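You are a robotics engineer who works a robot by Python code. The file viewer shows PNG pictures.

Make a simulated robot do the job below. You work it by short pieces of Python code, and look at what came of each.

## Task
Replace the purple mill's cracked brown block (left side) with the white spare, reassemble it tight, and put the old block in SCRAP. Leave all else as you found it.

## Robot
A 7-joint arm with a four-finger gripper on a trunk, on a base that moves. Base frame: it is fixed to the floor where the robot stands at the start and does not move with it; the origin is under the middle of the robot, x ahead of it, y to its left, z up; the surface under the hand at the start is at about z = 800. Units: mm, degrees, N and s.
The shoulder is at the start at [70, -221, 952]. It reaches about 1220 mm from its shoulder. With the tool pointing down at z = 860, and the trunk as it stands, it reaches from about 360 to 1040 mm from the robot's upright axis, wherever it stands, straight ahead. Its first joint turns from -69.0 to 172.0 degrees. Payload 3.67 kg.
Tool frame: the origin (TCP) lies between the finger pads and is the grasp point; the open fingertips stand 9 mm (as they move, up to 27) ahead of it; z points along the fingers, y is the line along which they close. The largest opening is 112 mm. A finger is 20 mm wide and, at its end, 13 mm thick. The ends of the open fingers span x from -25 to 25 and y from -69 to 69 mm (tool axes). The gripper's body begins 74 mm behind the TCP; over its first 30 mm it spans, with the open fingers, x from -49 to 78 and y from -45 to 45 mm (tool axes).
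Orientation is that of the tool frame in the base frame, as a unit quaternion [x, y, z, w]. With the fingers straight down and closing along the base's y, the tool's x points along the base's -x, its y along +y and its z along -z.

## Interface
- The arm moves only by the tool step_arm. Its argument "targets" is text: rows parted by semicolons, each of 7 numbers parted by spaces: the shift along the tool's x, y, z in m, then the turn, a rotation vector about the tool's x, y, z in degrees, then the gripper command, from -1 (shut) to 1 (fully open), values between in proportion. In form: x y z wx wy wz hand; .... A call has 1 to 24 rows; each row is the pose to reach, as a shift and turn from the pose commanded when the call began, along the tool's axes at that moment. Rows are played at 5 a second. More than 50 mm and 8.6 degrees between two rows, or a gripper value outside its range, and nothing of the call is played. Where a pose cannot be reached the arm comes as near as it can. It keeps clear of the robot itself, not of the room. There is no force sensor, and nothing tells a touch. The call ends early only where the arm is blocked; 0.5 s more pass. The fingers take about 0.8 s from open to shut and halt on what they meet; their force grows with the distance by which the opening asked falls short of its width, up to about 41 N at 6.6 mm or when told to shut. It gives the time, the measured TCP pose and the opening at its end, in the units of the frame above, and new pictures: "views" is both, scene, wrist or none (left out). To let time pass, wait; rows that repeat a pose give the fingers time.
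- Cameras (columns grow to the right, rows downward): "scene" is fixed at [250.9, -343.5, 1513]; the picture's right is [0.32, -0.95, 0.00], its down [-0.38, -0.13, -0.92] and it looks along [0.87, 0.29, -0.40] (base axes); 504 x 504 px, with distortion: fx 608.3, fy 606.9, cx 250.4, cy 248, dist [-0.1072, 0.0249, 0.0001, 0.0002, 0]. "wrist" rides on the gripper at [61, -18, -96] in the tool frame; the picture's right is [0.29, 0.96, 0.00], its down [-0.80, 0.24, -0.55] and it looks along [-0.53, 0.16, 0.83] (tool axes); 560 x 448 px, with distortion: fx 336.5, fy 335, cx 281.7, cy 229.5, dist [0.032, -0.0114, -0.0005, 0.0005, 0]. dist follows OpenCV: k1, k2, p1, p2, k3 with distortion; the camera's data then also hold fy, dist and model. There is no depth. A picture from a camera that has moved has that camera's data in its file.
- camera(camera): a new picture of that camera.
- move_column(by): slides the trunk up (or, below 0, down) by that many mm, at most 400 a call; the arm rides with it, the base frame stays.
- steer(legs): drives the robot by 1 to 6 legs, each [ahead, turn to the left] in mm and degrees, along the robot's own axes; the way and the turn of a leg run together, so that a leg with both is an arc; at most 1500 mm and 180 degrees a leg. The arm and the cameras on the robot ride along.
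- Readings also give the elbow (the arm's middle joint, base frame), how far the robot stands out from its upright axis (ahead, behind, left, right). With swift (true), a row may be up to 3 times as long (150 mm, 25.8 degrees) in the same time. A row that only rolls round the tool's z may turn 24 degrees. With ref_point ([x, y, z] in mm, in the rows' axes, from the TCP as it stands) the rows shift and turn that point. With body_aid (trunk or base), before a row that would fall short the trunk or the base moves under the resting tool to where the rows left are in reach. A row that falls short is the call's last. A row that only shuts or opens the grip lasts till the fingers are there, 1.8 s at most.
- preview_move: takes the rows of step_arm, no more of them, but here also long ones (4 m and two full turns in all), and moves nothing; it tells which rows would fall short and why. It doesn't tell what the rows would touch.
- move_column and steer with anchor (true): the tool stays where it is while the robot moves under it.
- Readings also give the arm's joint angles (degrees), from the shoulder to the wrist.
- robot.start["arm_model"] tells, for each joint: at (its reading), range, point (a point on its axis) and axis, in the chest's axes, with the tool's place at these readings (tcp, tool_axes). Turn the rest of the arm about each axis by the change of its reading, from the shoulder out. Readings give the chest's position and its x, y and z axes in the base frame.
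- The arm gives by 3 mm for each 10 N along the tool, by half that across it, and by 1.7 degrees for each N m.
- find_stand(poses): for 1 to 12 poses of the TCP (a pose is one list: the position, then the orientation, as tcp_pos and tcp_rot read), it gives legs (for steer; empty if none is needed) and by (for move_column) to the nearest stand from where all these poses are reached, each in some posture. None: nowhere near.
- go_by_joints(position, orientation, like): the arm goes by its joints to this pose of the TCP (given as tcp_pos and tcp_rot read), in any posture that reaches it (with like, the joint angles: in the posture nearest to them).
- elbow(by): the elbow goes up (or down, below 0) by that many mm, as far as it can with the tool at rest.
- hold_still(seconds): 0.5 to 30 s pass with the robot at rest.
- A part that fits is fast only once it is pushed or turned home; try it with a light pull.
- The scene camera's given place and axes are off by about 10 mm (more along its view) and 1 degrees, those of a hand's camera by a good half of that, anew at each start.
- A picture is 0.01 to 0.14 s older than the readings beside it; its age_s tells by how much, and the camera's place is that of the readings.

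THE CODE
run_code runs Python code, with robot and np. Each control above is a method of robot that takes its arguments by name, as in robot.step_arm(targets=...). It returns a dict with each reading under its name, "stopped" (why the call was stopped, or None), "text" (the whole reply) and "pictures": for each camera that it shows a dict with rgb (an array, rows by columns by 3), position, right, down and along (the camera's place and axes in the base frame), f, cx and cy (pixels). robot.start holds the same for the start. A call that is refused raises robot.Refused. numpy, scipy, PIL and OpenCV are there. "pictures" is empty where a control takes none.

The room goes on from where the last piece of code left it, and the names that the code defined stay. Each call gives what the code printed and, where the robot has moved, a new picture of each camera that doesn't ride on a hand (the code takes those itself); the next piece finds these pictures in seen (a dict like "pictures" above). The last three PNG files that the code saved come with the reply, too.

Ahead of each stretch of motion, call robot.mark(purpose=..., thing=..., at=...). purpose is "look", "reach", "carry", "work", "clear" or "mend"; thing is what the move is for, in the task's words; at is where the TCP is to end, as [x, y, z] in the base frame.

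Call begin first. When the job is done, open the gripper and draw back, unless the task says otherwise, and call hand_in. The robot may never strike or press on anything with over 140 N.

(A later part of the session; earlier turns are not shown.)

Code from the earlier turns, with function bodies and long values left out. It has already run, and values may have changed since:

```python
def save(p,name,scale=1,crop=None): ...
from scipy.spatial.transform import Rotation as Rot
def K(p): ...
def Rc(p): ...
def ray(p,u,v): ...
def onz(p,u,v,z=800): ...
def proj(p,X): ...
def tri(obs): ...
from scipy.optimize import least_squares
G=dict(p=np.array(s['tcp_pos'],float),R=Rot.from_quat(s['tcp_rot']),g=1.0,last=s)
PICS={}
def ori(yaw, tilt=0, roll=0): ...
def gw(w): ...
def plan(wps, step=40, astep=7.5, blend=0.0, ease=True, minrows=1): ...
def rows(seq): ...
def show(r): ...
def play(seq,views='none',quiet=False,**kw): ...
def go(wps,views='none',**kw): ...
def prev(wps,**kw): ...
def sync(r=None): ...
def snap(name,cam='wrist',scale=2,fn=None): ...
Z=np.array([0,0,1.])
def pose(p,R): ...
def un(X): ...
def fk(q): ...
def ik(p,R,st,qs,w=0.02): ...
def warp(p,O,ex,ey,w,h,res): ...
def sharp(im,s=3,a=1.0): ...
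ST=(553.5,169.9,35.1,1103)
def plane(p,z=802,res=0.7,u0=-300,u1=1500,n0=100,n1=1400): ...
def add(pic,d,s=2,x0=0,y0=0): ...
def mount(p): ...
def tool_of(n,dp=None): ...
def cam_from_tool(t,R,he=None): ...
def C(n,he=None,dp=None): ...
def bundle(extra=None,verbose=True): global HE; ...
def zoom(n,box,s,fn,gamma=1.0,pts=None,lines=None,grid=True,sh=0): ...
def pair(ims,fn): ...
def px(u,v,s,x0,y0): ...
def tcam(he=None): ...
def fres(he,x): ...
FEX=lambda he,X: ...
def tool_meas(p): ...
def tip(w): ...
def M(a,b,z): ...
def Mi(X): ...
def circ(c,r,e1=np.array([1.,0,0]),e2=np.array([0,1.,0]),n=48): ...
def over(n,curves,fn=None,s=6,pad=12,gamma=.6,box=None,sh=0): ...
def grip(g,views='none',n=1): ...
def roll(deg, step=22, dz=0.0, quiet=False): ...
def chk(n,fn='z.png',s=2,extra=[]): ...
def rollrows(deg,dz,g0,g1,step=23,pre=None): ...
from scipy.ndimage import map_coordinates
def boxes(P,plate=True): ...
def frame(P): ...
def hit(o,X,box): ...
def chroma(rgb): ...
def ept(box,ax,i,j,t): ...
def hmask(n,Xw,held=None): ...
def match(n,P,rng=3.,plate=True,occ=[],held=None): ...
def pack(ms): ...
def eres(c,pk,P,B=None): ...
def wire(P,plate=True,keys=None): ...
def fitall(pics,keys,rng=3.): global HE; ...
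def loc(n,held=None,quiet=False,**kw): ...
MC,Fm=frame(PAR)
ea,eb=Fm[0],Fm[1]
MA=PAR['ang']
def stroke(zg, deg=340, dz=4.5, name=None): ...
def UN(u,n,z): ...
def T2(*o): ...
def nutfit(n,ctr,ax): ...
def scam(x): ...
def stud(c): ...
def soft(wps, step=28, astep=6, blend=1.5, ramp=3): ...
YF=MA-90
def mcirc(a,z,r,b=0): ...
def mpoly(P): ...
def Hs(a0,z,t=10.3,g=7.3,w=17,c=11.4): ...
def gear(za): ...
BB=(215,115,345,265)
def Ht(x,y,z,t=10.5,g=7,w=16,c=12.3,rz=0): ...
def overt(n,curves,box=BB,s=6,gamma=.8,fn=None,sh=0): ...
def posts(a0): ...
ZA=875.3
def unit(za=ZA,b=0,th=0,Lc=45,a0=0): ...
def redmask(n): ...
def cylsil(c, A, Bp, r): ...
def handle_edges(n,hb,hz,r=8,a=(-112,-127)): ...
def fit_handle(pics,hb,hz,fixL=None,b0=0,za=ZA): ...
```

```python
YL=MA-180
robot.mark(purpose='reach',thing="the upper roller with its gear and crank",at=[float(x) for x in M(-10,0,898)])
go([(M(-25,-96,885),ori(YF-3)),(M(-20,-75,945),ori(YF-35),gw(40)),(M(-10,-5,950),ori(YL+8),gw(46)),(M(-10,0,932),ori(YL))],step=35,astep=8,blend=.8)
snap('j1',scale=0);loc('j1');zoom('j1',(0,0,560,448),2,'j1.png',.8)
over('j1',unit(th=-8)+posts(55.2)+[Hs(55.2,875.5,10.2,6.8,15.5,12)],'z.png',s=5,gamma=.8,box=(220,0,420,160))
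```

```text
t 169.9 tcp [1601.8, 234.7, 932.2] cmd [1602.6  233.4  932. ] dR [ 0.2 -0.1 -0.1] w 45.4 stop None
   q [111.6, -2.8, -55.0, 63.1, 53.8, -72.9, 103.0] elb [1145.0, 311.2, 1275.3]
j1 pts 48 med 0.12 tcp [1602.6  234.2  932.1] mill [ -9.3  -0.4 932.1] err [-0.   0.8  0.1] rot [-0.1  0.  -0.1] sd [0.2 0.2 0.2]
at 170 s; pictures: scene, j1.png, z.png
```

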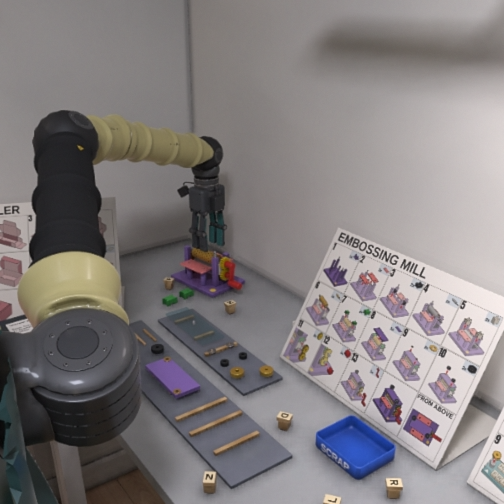

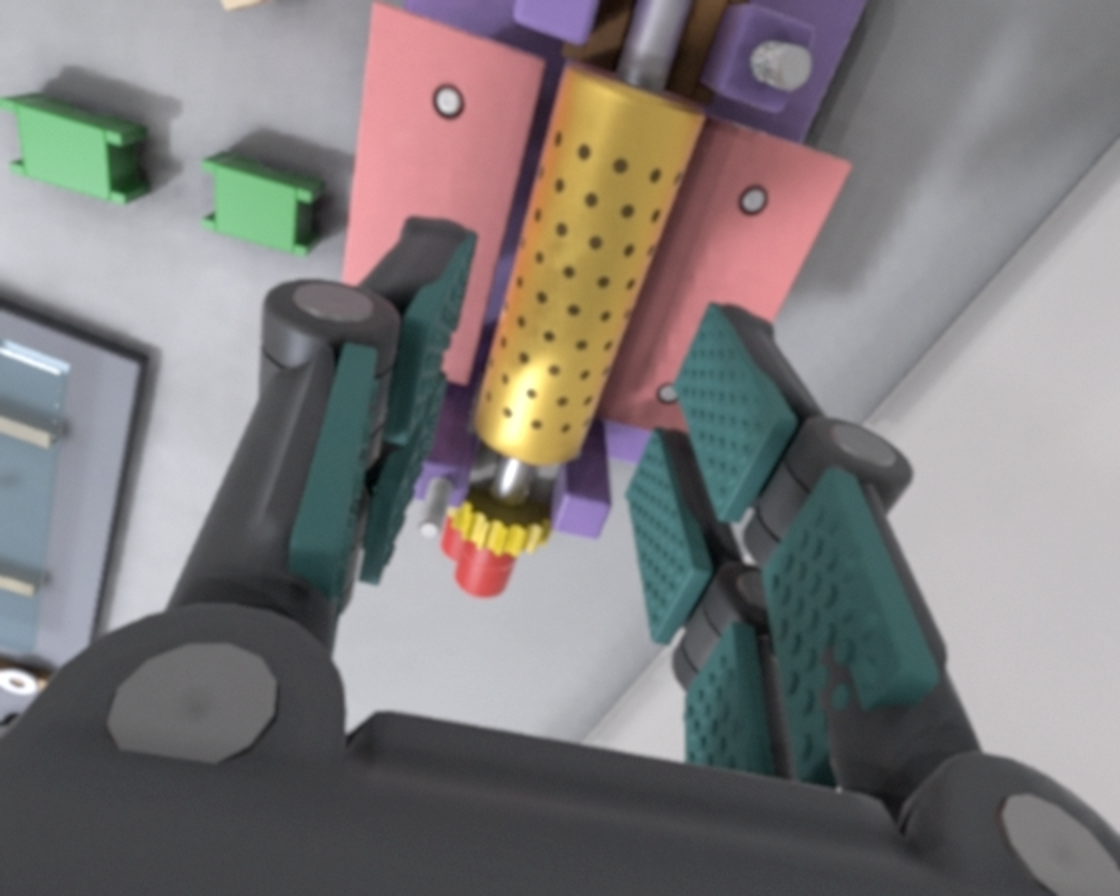

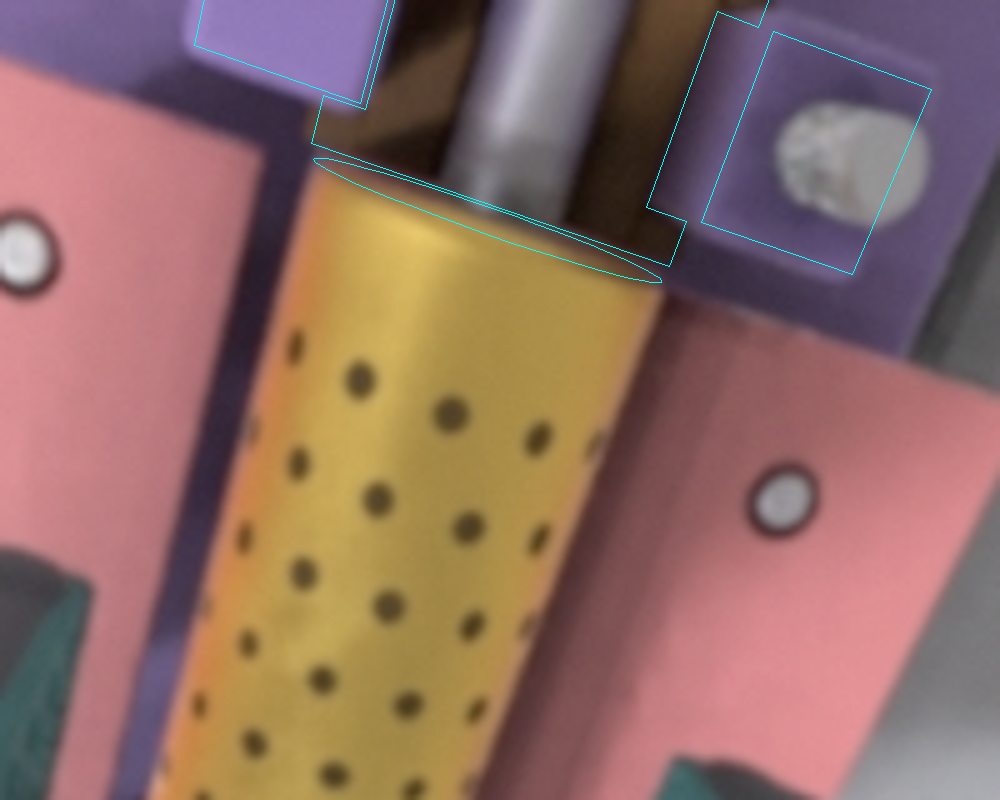

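```python
go([(M(-10.4,0.3,898.3),ori(YL),gw(42))],step=15);snap('j2',scale=0);loc('j2')
grip(-1);snap('j3',scale=0);loc('j3');RO_GRIP=dict(p=G['p'].copy(),R=G['R'])
robot.mark(purpose='carry',thing="the upper roller with its gear and crank",at=[float(x) for x in M(-10,40,897)])
go([(G['p']+20*Z,)],step=4.5);snap('j4',scale=0);HR=((-125,-18,6),(80,18,42));loc('j4',held=HR)
pair([zoom(n,(170,0,430,380),3,None,.8) for n in('j3','j4')],'z.png')
```

```text
t 171.1 tcp [1602.0, 233.3, 898.5] cmd [1602.7  232.9  898.3] dR [ 0.2 -0.1 -0.3] w 41.7 stop None
   q [110.0, -2.3, -53.6, 63.5, 54.3, -70.6, 102.6] elb [1147.1, 309.1, 1260.7]
j2 pts 31 med 0.09 tcp [1602.9  233.   897.9] mill [-10.2   0.4 897.9] err [ 0.2  0.1 -0.4] rot [-0.   0.3  0.2] sd [0.2 0.2 0.2]
t 172.1 tcp [1602.3, 233.8, 898.0] cmd [1602.7  232.9  898.3] dR [ 0.2 -0.1 -0.3] w 29.6 stop None
   q [110.0, -2.3, -53.6, 63.5, 54.2, -70.5, 102.7] elb [1147.1, 309.1, 1260.7]
j3 pts 35 med 0.08 tcp [1603.3  233.5  897.5] mill [ -9.6   0.6 897.5] err [ 0.6  0.6 -0.8] rot [-0.   0.2  0.2] sd [0.2 0.2 0.2]
t 173.9 tcp [1603.3, 232.6, 918.3] cmd [1602.7  232.9  918.3] dR [ 0.2 -0.  -0.3] w 29.6 stop None
   q [110.8, -2.7, -54.8, 63.5, 54.5, -71.9, 102.5] elb [1145.3, 308.9, 1270.8]
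j4 pts 36 med 0.1 tcp [1603.5  233.   917.1] mill [-10.    1.  917.1] err [ 0.8  0.1 -1.2] rot [-0.   0.1  0.2] sd [0.3 0.2 0.2]
at 174 s; pictures: scene, z.png
```

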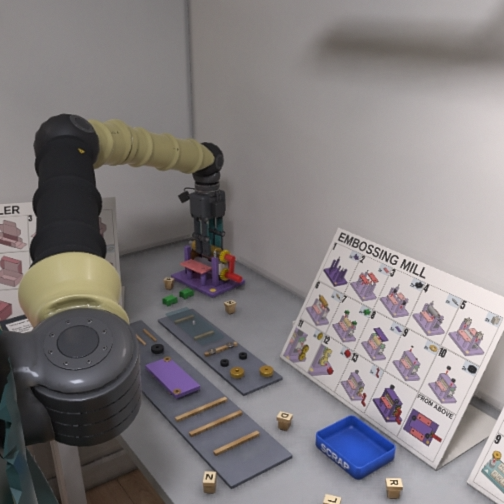

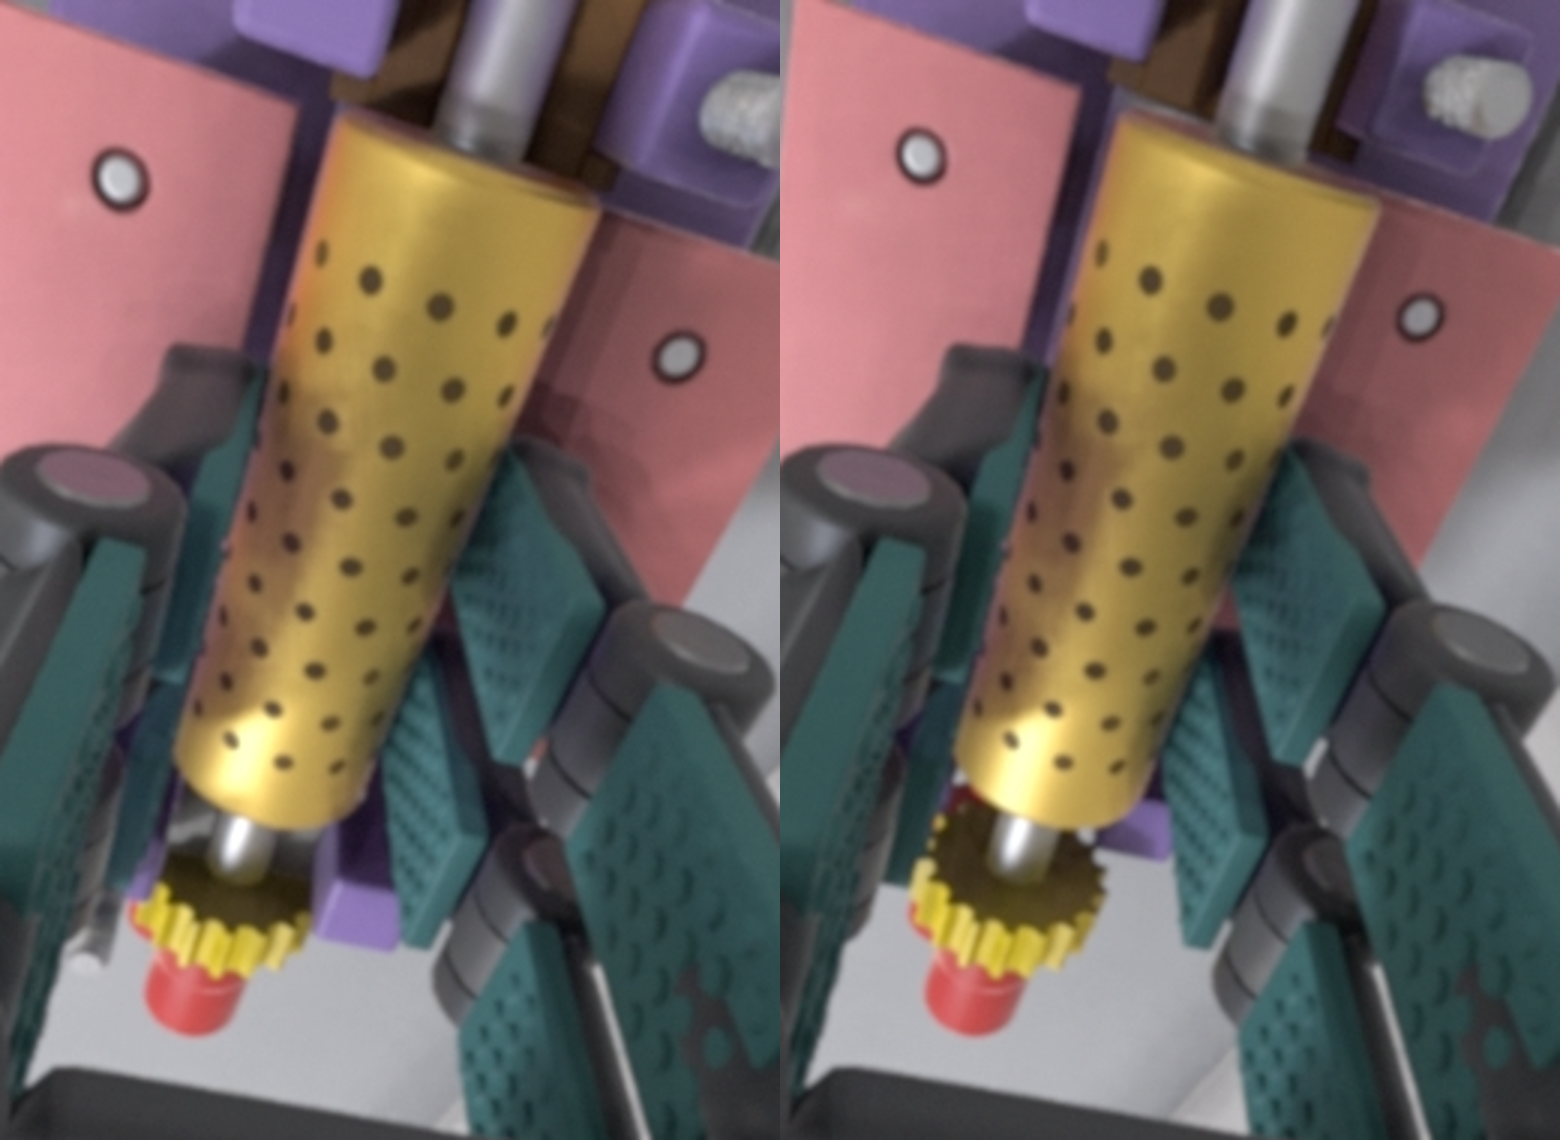

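```python
def tiltb(R,deg): # lean the fingertips toward the mill's back (+b)
    ax=np.cross(-Z,eb);return Rot.from_rotvec(ax*np.radians(deg))*R
RT=tiltb(ori(YL),7.9);print(Fm@RT.apply([0,0,1])*100)
def rollerTCP(b,z,R,a=-10.2): return M(a,b,z)-R.apply([0,0,22.3])
play(plan([(M(-10.4,0.3,949),),(rollerTCP(40.5,927,RT),RT),(rollerTCP(40.5,884,RT),RT)],step=16,blend=.6));snap('j5',scale=0);t,R=loc('j5',held=HR)
print('axis',Mi(t+R.apply([0,0,22.3])))
zoom('j5',(0,0,560,448),2,'j5.png',.8)
PICS['s5']=robot.camera(camera='scene')['pictures']['scene'];zoom('s5',(175,225,265,305),10,'z.png',.8)
```

```text
[ -0.   13.7 -99.1]
t 176.0 tcp [1636.9, 216.3, 905.4] cmd [1636.2  216.9  906.1] dR [-0.1 -0.2 -0. ] w 29.6 stop None
   q [108.8, -2.5, -56.4, 62.2, 54.7, -64.6, 102.9] elb [1150.3, 311.3, 1251.1]
j5 pts 28 med 0.19 tcp [1637.   216.8  905.3] mill [-10.   38.2 905.3] err [ 0.8 -0.1 -0.8] rot [-0.1 -0.1 -0.1] sd [0.4 0.3 0.5]
axis [-10.   41.3 883.2]
at 176 s; pictures: scene, j5.png, z.png
```

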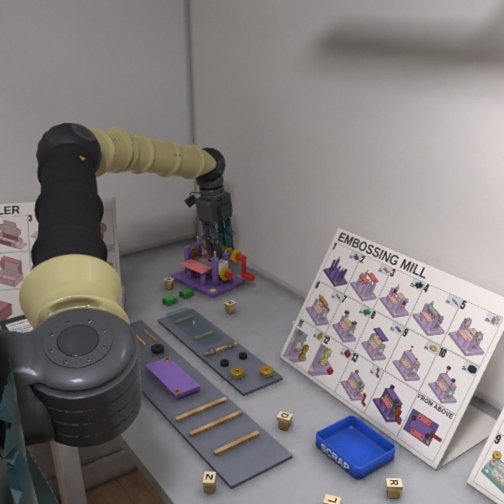

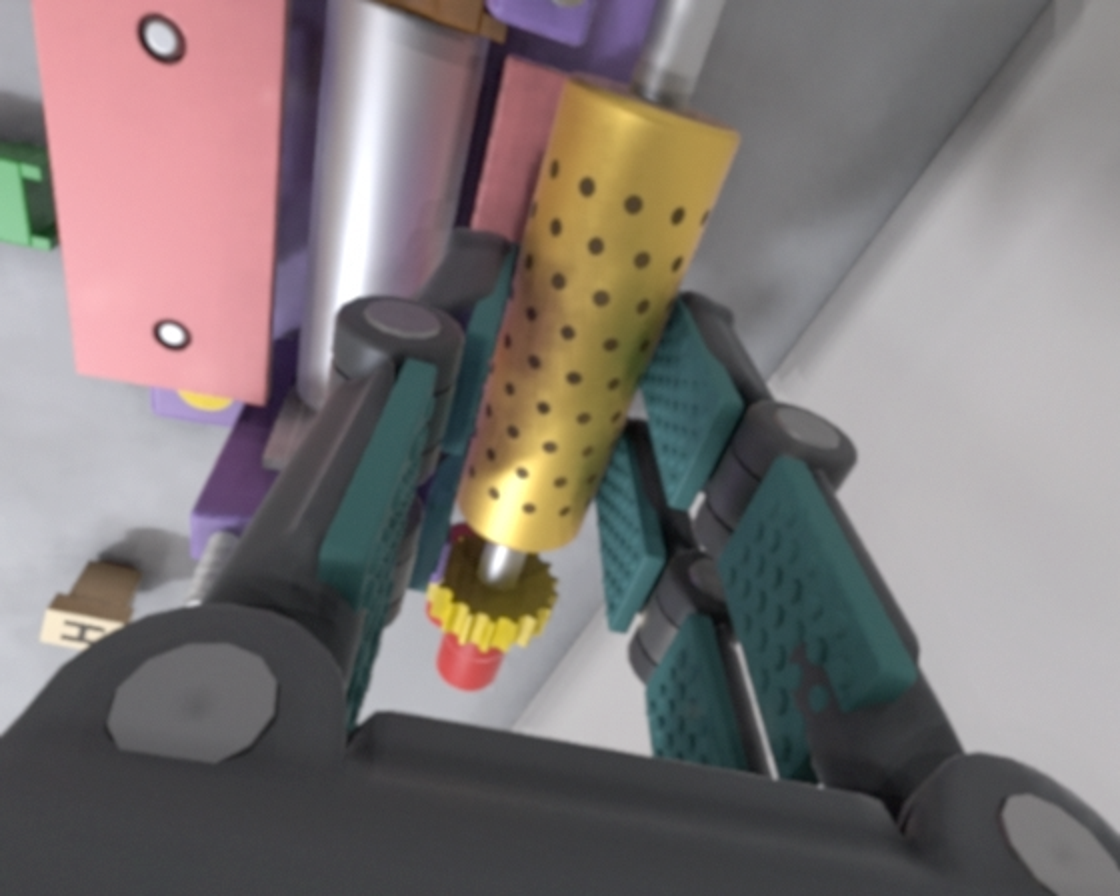

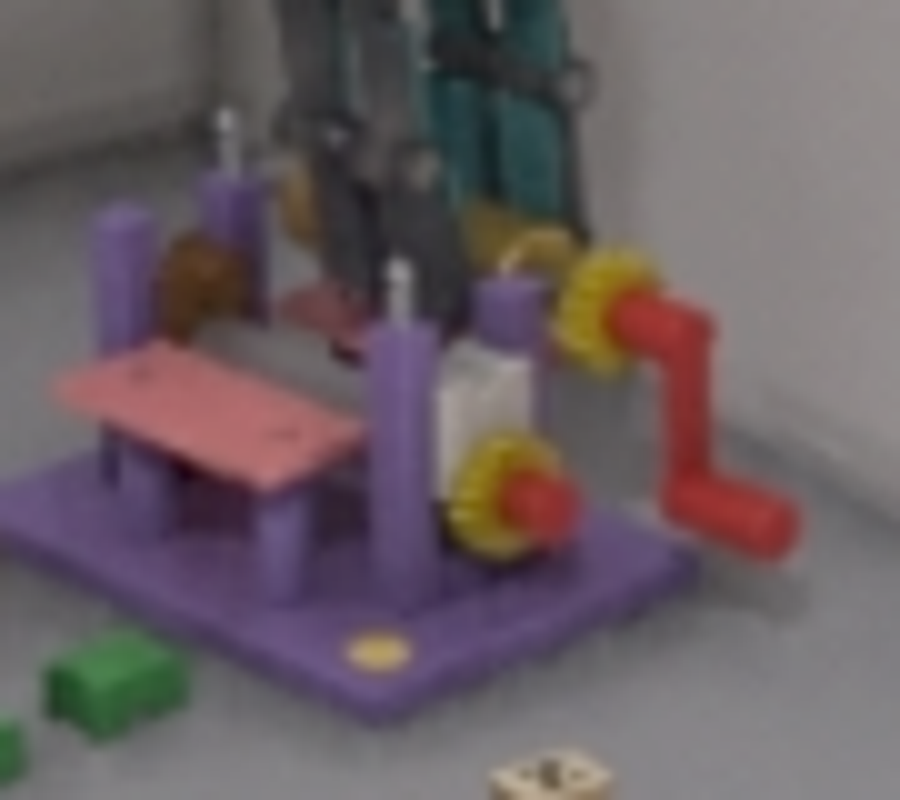

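```python
go([(rollerTCP(40.0,873.8,RT),RT)],step=4);snap('j6',scale=0);t,R=loc('j6',held=HR);print('axis',Mi(t+R.apply([0,0,22.3])))
robot.mark(purpose='clear',thing="the upper roller with its gear and crank",at=[float(x) for x in G['p']])
grip(gw(38));snap('j7',scale=0);t,R=loc('j7',held=HR);RO_PARK=dict(p=G['p'].copy(),R=G['R'])
pair([zoom(n,(170,0,430,380),3,None,.8) for n in('j6','j7')],'z.png')
```

```text
t 176.8 tcp [1636.7, 216.9, 896.0] cmd [1635.8  217.2  895.9] dR [-0.2 -0.1 -0. ] w 29.6 stop None
   q [108.4, -2.5, -56.0, 62.4, 54.8, -64.0, 102.8] elb [1152.5, 313.2, 1248.9]
j6 pts 24 med 0.16 tcp [1636.6  217.   896.8] mill [-10.   37.7 896.8] err [ 0.8 -0.1  0.9] rot [-0.2 -0.1  0. ] sd [0.4 0.3 0.5]
axis [-10.   40.8 874.7]
t 177.6 tcp [1636.1, 217.1, 895.9] cmd [1635.8  217.2  895.9] dR [-0.2 -0.1 -0. ] w 38.6 stop None
   q [108.4, -2.4, -56.0, 62.3, 54.8, -63.9, 102.9] elb [1151.0, 309.9, 1247.7]
j7 pts 22 med 0.17 tcp [1636.2  217.2  895.8] mill [-10.   37.3 895.8] err [ 0.4  0.  -0.1] rot [-0.1 -0.1 -0.1] sd [0.4 0.3 0.5]
at 178 s; pictures: scene, z.png
```

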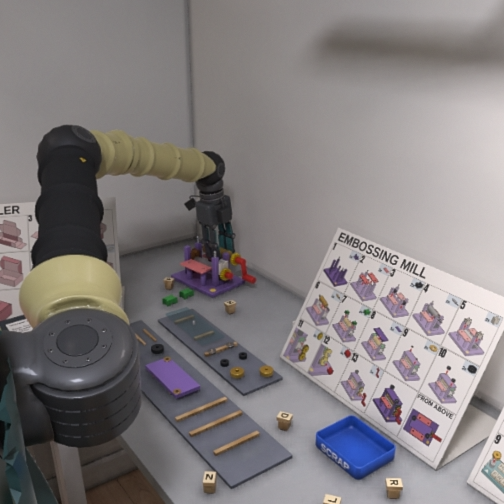

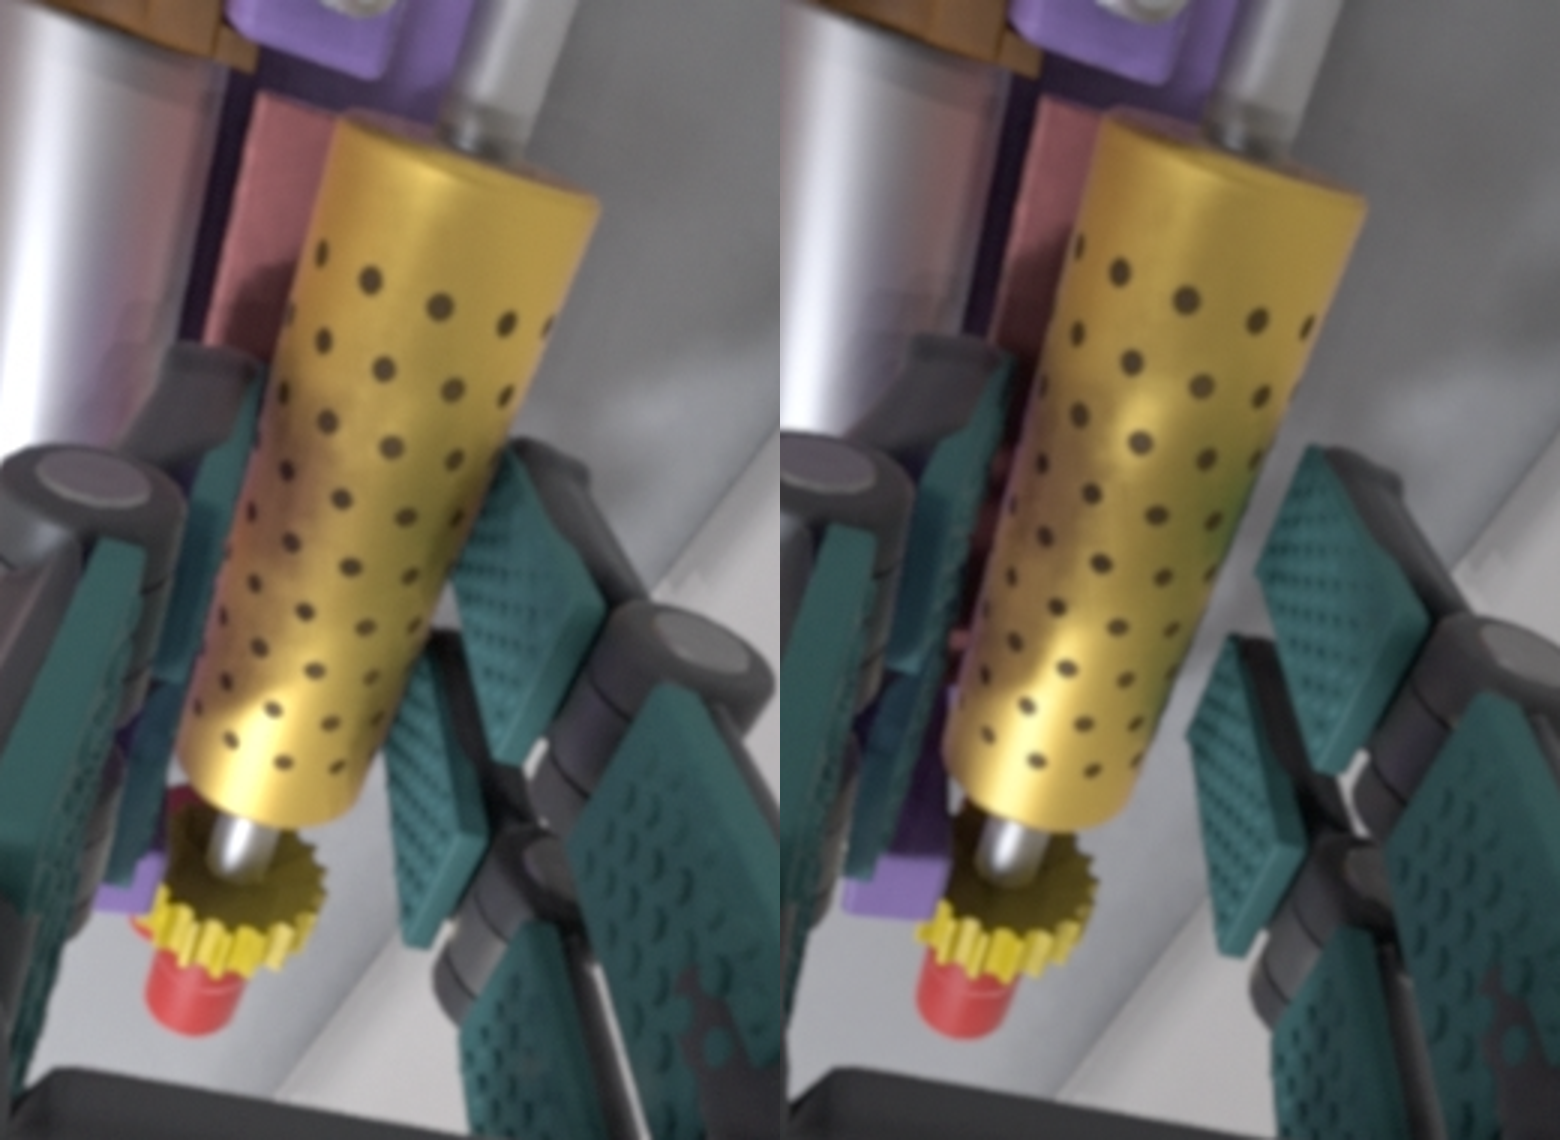

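```python
snap('j8',scale=0);r=robot.hold_still(seconds=1.5);G['last']=r;snap('j9',scale=0)
pair([zoom(n,(220,10,400,200),3,None,.8) for n in('j7','j8','j9')],'z.png')
```

```text
at 179 s; pictures: scene, z.png
```

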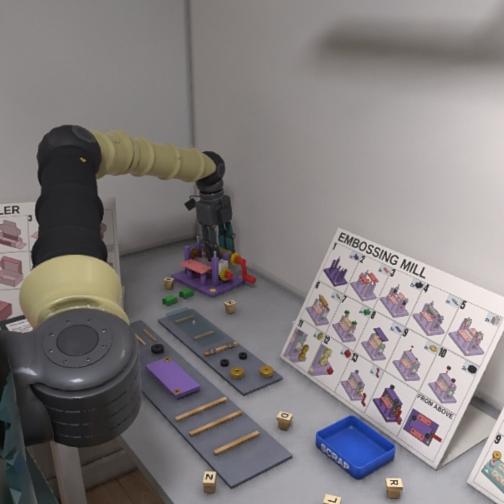

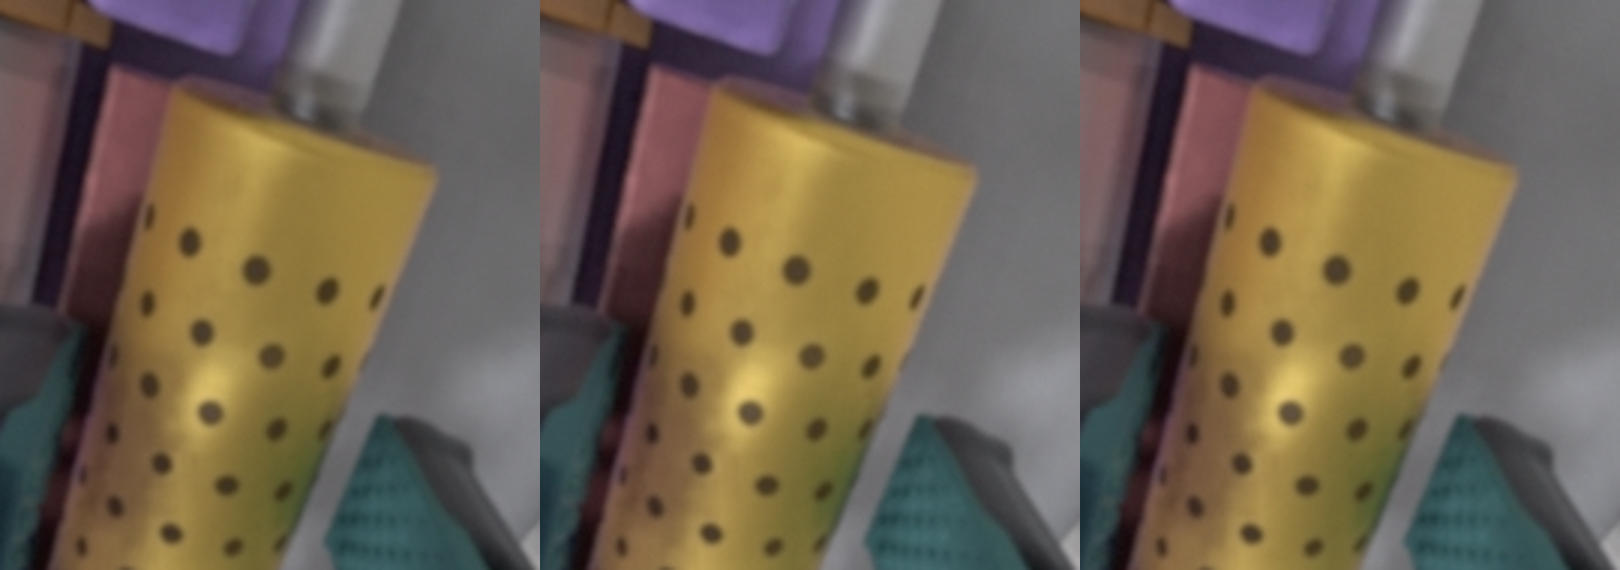

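```python
c=C('f1')
Q=[onz(c,*px(*q,9,480,215),830) for q in[(268,495),(545,308),(650,402),(370,580)]]
for q in Q: print(q,un(q))
print('centre',np.mean(Q,0),un(np.mean(Q,0)));
for i,j in((0,1),(3,2),(0,3),(1,2)): d=Q[j]-Q[i];print(np.linalg.norm(d),np.degrees(np.arctan2(d[1],d[0])))
print('bottom',[un(onz(c,*px(*q,9,480,215),800)) for q in[(132,322),(385,160)]])
print('wall foot',un(onz(c,455,319,800)),un(onz(c,559,264,800)))
print(tri([(c,*px(268,495,9,480,215)),(C('d1'),*px(426,372,6,470,260))]))
zoom('f1',(430,190,560,400),5,'z.png',.9)
```

```text
[1410.1  -47.7  830. ] [ 790.2 1168.8  830. ]
[1439.1  -62.8  830. ] [ 795.1 1201.1  830. ]
[1428.7  -81.2  830. ] [ 774.1 1203.6  830. ]
[1399.8  -65.6  830. ] [ 769.7 1171.1  830. ]
centre [1419.4  -64.3  830. ] [ 782.3 1186.2  830. ]
32.62845875630091 -27.41627003545963
32.79455772727622 -28.32848760335462
20.61882931572755 -119.80365124307548
21.13453405292573 -119.30603851490994
bottom [array([ 791. , 1169.9,  800. ]), array([ 793.1, 1201.1,  800. ])]
wall foot [ 721.5 1084.2  800. ] [ 722.7 1210.2  800. ]
(array([1409.1,  -47.9,  828.9]), [array([-1. ,  0.1]), array([ 0.9, -0. ])])
at 179 s; pictures: z.png
```

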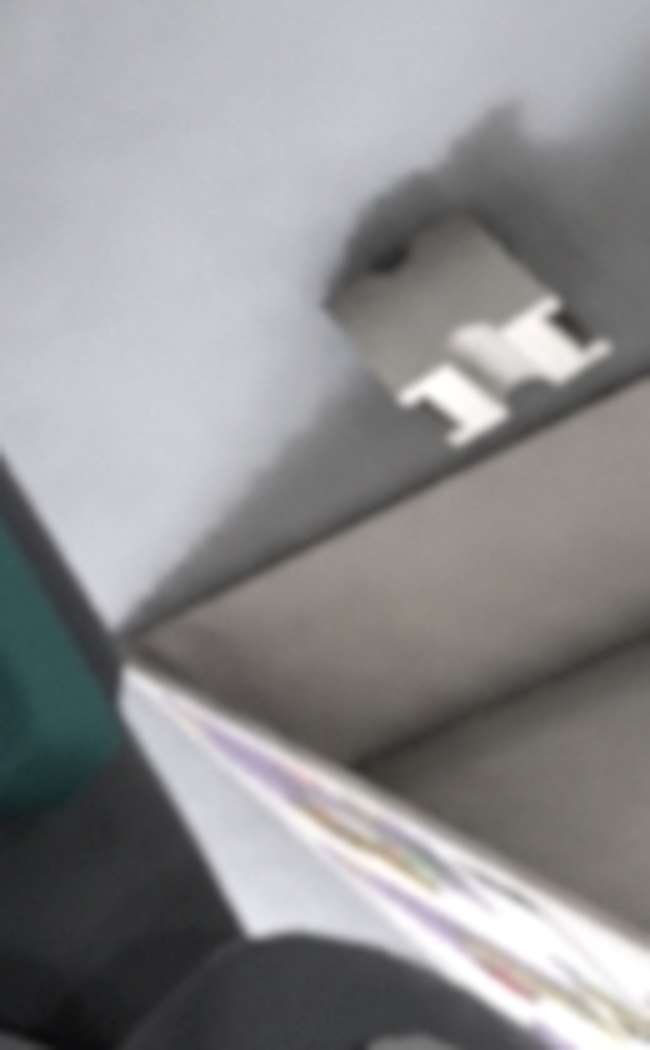

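```python
robot.mark(purpose='reach',thing="the cracked brown block",at=[float(x) for x in M(55.2,-4.5,892)])
up=G['p']-RT.apply([0,0,1])*30+np.array([0,0,0])-1.0*eb
go([(up,),(M(0,22,950),ori(YL+15)),(M(50,-3,950),ori(YF-10),gw(34)),(M(55.6,-4.5,930),ori(YF),gw(32))],step=18,astep=8,blend=.6)
STATE=dict(plate=False,occ=[((-135,20,812),(-62,58,893)),((-66,22,858),(66,56,891)),((-95,-20,812),(-62,20,865)),((-66,-17,812),(66,17,877)),((45,9,890),(65,29,914)),((-65,-29,890),(-45,-9,914))])
snap('k1',scale=0);loc('k1');zoom('k1',(0,0,560,448),2,'k1.png',.8)
cv=[Hs(55.2,875.3,10.3,6.8,15.8,12.2),mcirc(44,874.5,15,38.8)]+posts(55.2)
pair([over('k1',cv,s=6,gamma=.7,box=BB),zoom('k1',BB,6,None,.7,sh=1)],'z.png')
```

```text
t 182.8 tcp [1628.2, 294.8, 931.5] cmd [1627.2  294.4  930. ] dR [ 0.1 -0.  -0.1] w 32.3 stop None
   q [112.4, 2.0, -42.1, 52.4, 39.9, -71.5, 25.3] elb [1162.2, 274.9, 1278.6]
k1 pts 115 med 0.27 tcp [1628.5  294.5  929.5] mill [ 56.3  -3.3 929.5] err [ 1.4  0.1 -0.5] rot [0.1 0.2 0. ] sd [0.2 0.2 0.2]
at 183 s; pictures: scene, k1.png, z.png
```

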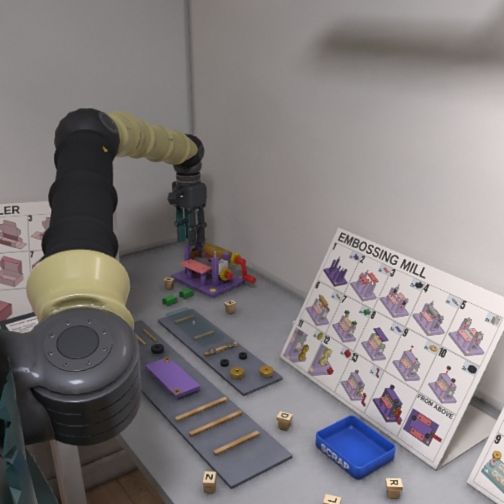

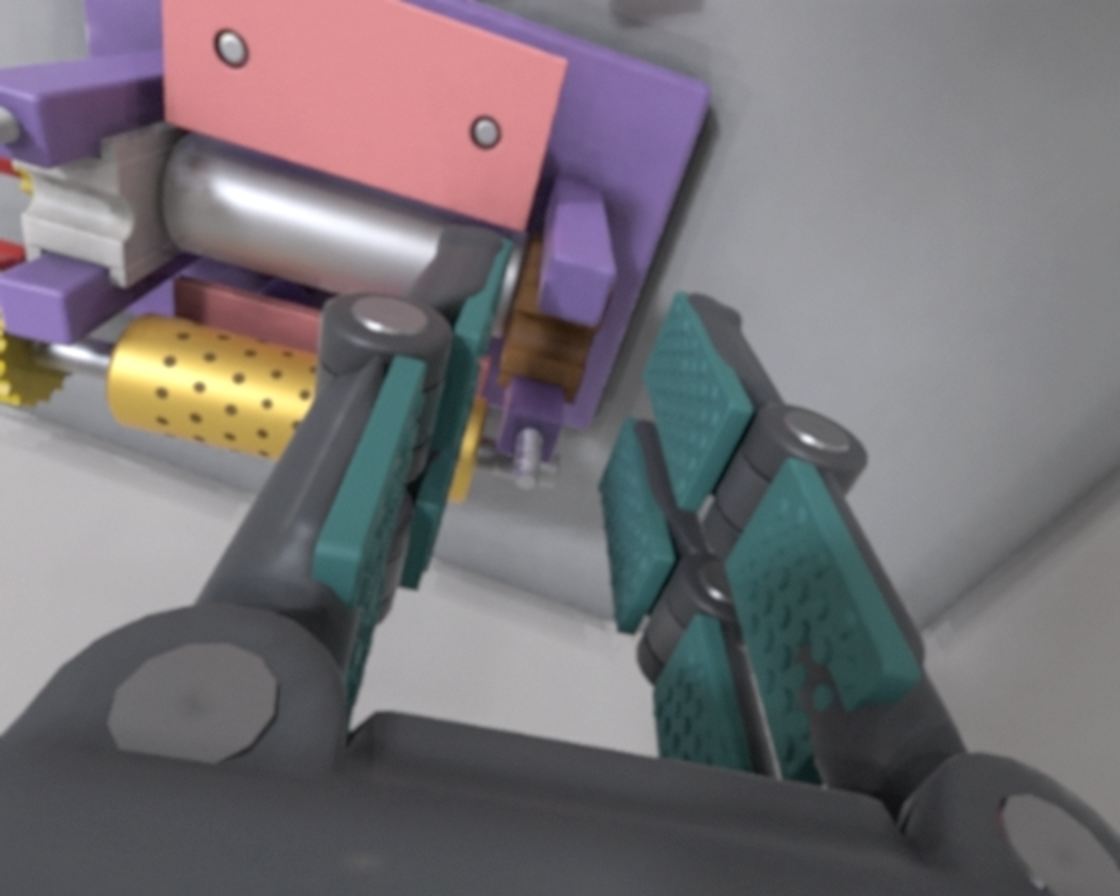

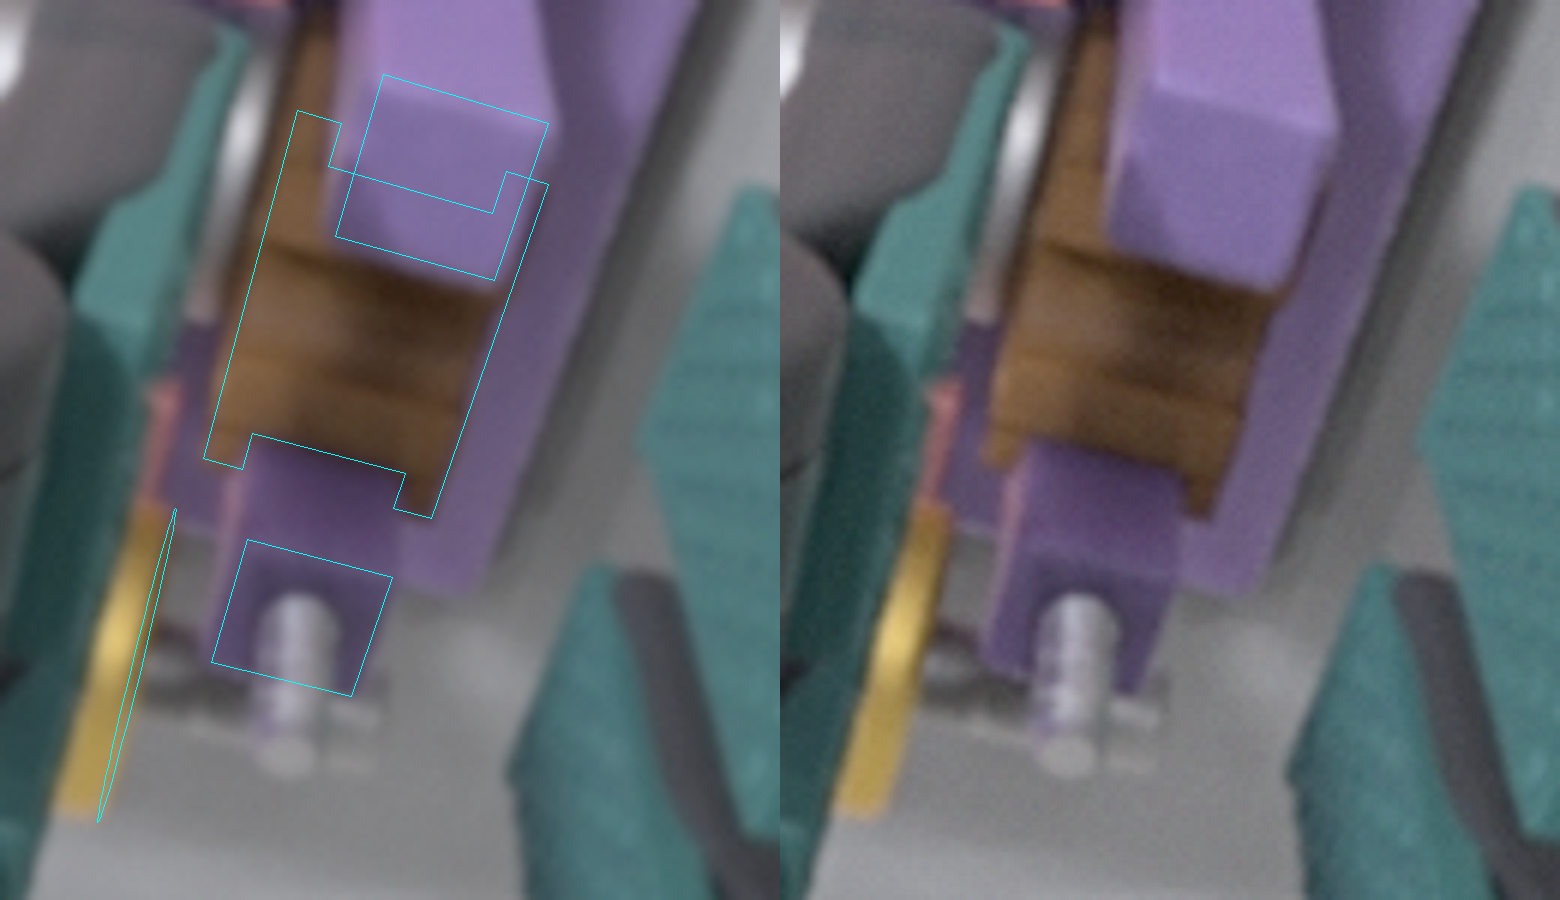

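```python
go([(M(54.9,-5.5,892.8),ori(YF),gw(30))],step=13);snap('k2',scale=0);loc('k2')
grip(-1);snap('k3',scale=0);loc('k3');BR_GRIP=dict(p=G['p'].copy(),R=G['R'])
robot.mark(purpose='carry',thing="the cracked brown block",at=[1049,-249,853])
go([(G['p']+42*Z,)],step=7);snap('k4',scale=0);HW=((-24,-12,15),(12,12,50));loc('k4',held=HW)
pair([zoom(n,(205,110,345,290),4,None,.7) for n in('k2','k3','k4')],'z.png')
```

```text
t 183.9 tcp [1626.8, 294.2, 892.7] cmd [1625.9  294.2  892.8] dR [ 0.1  0.1 -0.1] w 30.3 stop None
   q [110.7, 2.2, -40.9, 53.1, 40.1, -69.0, 25.0] elb [1167.4, 278.7, 1262.7]
k2 pts 81 med 0.2 tcp [1626.2  294.4  892.5] mill [ 55.1  -5.3 892.5] err [ 0.3  0.1 -0.3] rot [ 0.   0.  -0.1] sd [0.1 0.2 0.2]
t 184.6 tcp [1625.4, 295.3, 893.9] cmd [1625.9  294.2  892.8] dR [ 0.1 -0.  -0.1] w 20.7 stop None
   q [110.7, 2.2, -40.9, 53.2, 40.1, -68.9, 25.0] elb [1168.6, 279.0, 1262.9]
k3 pts 84 med 0.24 tcp [1625.8  294.3  893.2] mill [ 54.9  -5.6 893.2] err [-0.1  0.   0.4] rot [ 0.2 -0.1 -0.2] sd [0.2 0.1 0.2]
t 186.3 tcp [1625.0, 294.3, 932.8] cmd [1625.9  294.2  934.8] dR [ 0.1 -0.1 -0.1] w 20.7 stop None
   q [112.9, 1.6, -42.3, 53.1, 40.0, -71.4, 25.0] elb [1159.0, 278.4, 1284.4]
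k4 pts 98 med 0.26 tcp [1625.7  294.3  933. ] mill [ 54.8  -5.8 933. ] err [-0.3  0.1 -1.8] rot [-0.  -0.1  0.1] sd [0.2 0.2 0.2]
at 186 s; pictures: scene, z.png
```

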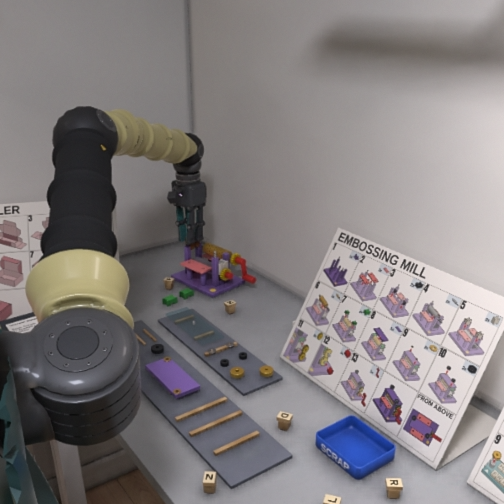

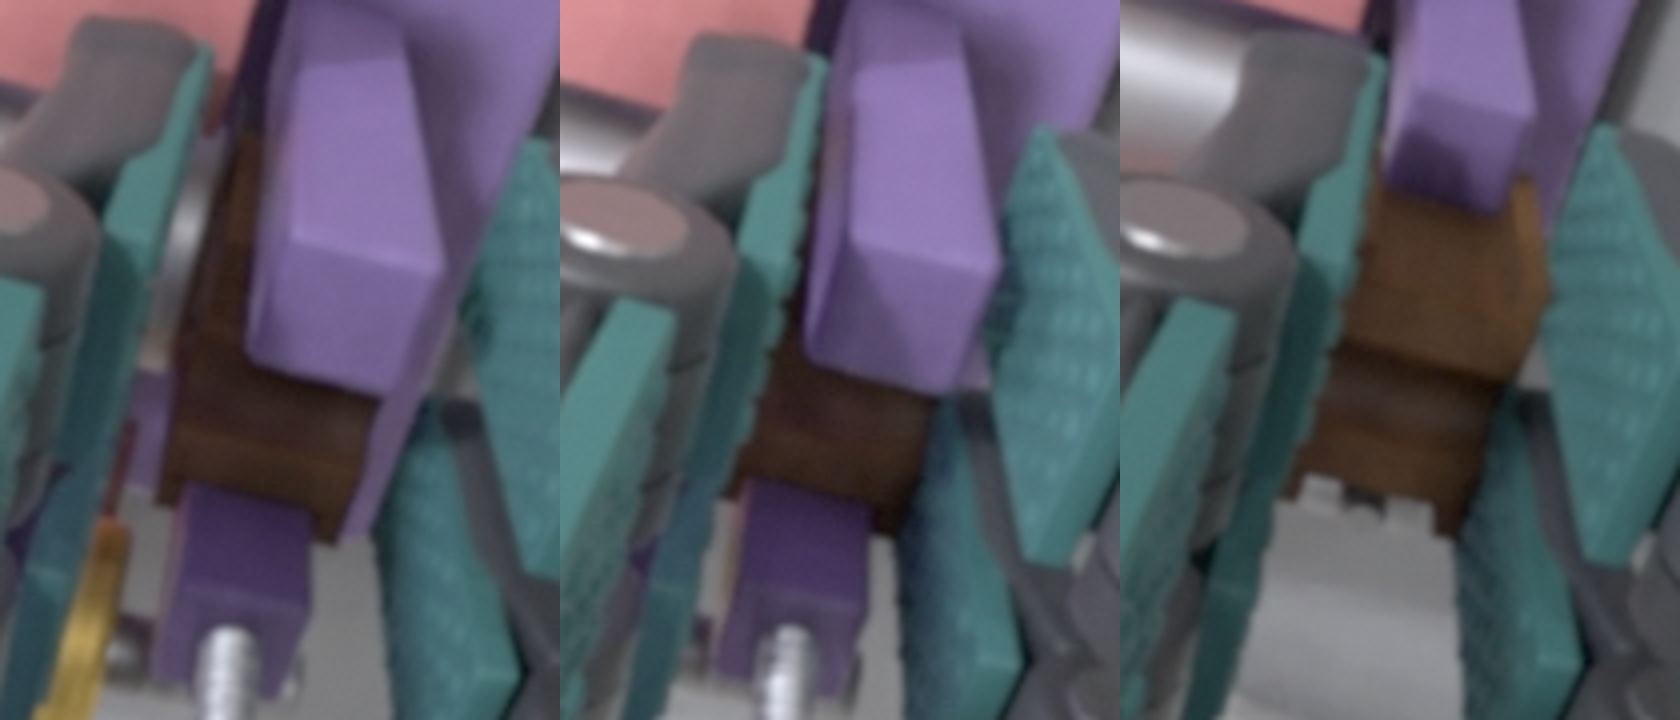

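```python
BIN=np.mean([onz(C('a1'),u/2,v/2,830) for u,v in[(636,100),(783,175),(712,275),(578,220)]],0);print(BIN,un(BIN))
wps=[(M(54.9,-5.5,965),),(M(30,-45,975),),((1280,20,965),ori(-30)),((BIN[0]+8,BIN[1]+22,945),ori(-36)),((BIN[0]-3,BIN[1]+2,905),ori(-36))]
prev(wps,blend=1.,step=44)
qq=np.array(G['last']['joint angles'])
for p,R,g in plan(wps,blend=1.,step=44)[::3]:
    qq,e,el=ik(p,R,ST,qq);print(p,qq,round(e,2),el)
```

```text
[1051.9 -248.3  830. ] [417.4 996.9 830. ]
21 rows
every row is in reach
[1622.4  293.8  955.5] [114.4   1.4 -42.7  53.4  39.7 -72.7  25.1] 0.0 [1155.5  276.6 1293. ]
[1524.3  239.4  973.2] [125.6  -4.9 -42.2  78.8  40.7 -63.5  16. ] 0.01 [1085.5  297.6 1383.9]
[1428.6  153.5  970. ] [134.1  -6.2 -42.7  98.7  41.5 -54.8   6.4] 0.0 [1040.   280.5 1445.6]
[1332.9   67.5  966.8] [141.7  -5.1 -44.7 114.6  41.6 -47.   -2.7] 0.0 [1006.5  243.  1495.4]
[1241.8  -22.8  961.5] [148.5  -1.2 -49.9 127.   40.1 -39.6 -11.9] 0.0 [ 986.   183.2 1535. ]
[1156.2 -118.5  953.8] [155.    5.  -59.5 135.3  36.6 -32.8 -21.2] 0.0 [ 973.4  101.1 1562.6]
[1073.  -212.5  941.4] [161.9  12.3 -73.  139.3  31.5 -27.2 -30.7] 0.0 [ 956.8    6.1 1575.7]
at 186 s; pictures: scene
```

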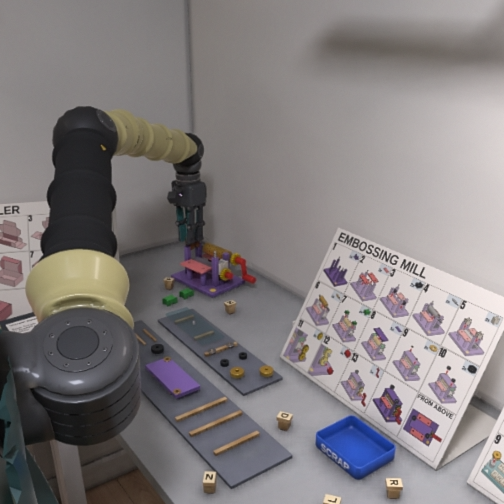

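```python
go(wps,blend=1.,step=44);snap('k5')
```

```text
t 191.0 tcp [1046.7, -247.4, 905.4] cmd [1048.9 -246.3  905. ] dR [ 0.2  0.2 -0.3] w 20.7 stop None
   q [160.8, 18.3, -77.4, 139.6, 39.3, -23.5, -43.8] elb [988.9, -35.9, 1556.5]
at 191 s; pictures: scene, k5.png
```

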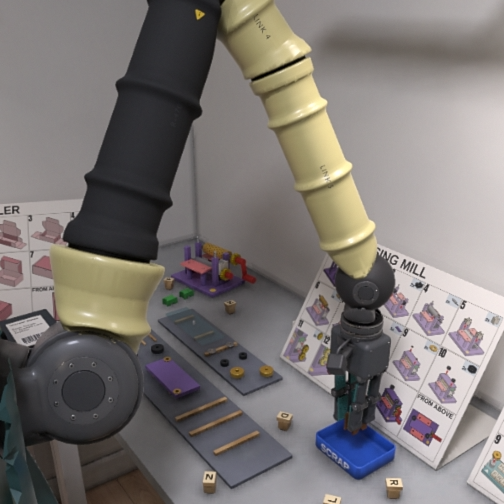

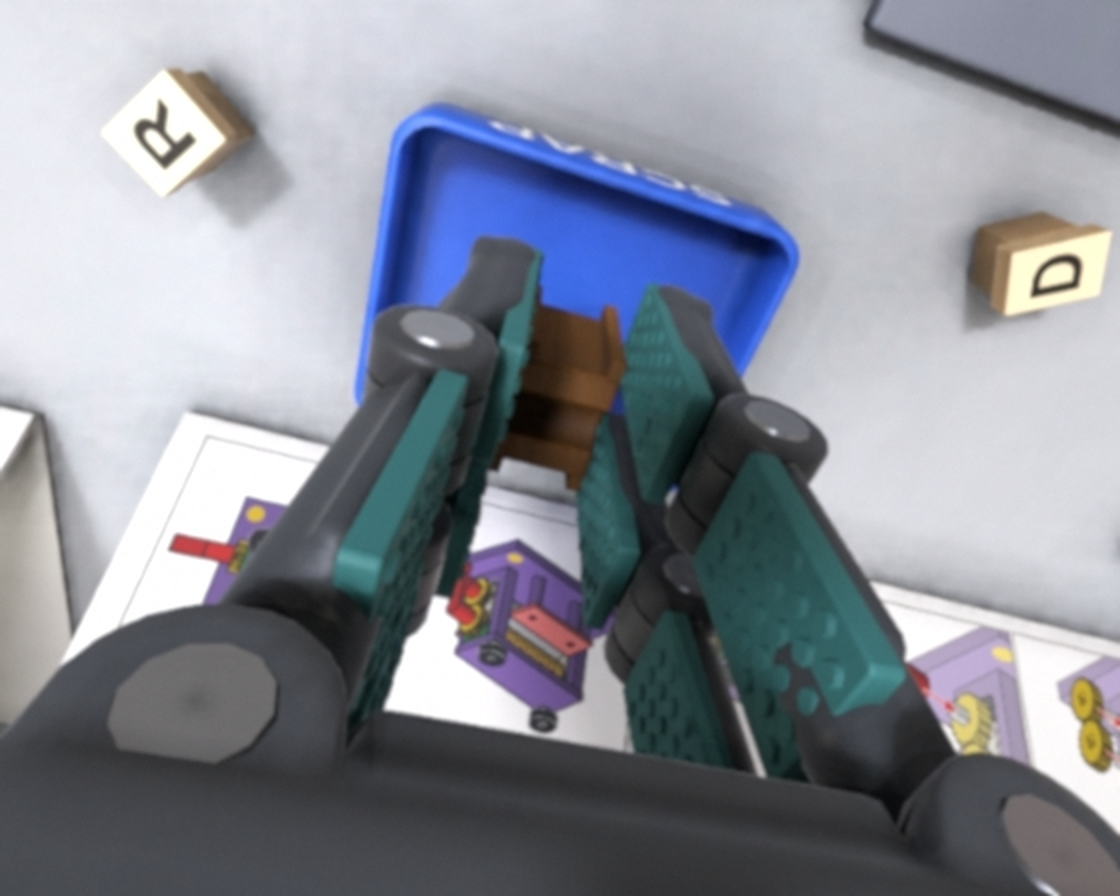

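```python
c=C('k5');print([un(onz(c,u/2,v/2,830)) for u,v in[(390,135),(798,250),(356,400)]],un(tool_of('k5')[0]))
go([((BIN[0]-3,BIN[1]+2,851.5),)],step=20)
robot.mark(purpose='clear',thing="the cracked brown block",at=[1049,-246,852])
grip(gw(34));snap('k6')
WS=np.array([1419.4,-64.3,0])
wps=[((BIN[0]-3,BIN[1]+2,900),),(UN(560,985,935),),(UN(800,1060,935),ori(-28.5)),(UN(797,1150,915),ori(-28.5))]
prev(wps,blend=1.,step=42)
```

```text
[array([365.2, 965.7, 830. ]), array([470.8, 962.3, 830. ]), array([ 366.1, 1040.3,  830. ])] [415.5 992.2 905.2]
t 192.3 tcp [1048.1, -246.2, 852.0] cmd [1048.9 -246.3  851.5] dR [ 0.2  0.2 -0.3] w 20.7 stop None
   q [163.0, 26.3, -74.4, 139.5, 41.0, -14.5, -45.0] elb [1003.0, -102.1, 1529.5]
t 193.1 tcp [1047.7, -246.4, 852.2] cmd [1048.9 -246.3  851.5] dR [ 0.2  0.2 -0.3] w 34.4 stop None
   q [163.0, 26.2, -74.4, 139.5, 40.9, -14.6, -45.0] elb [1001.0, -104.2, 1532.6]
14 rows
every row is in reach
at 193 s; pictures: scene, k6.png
```

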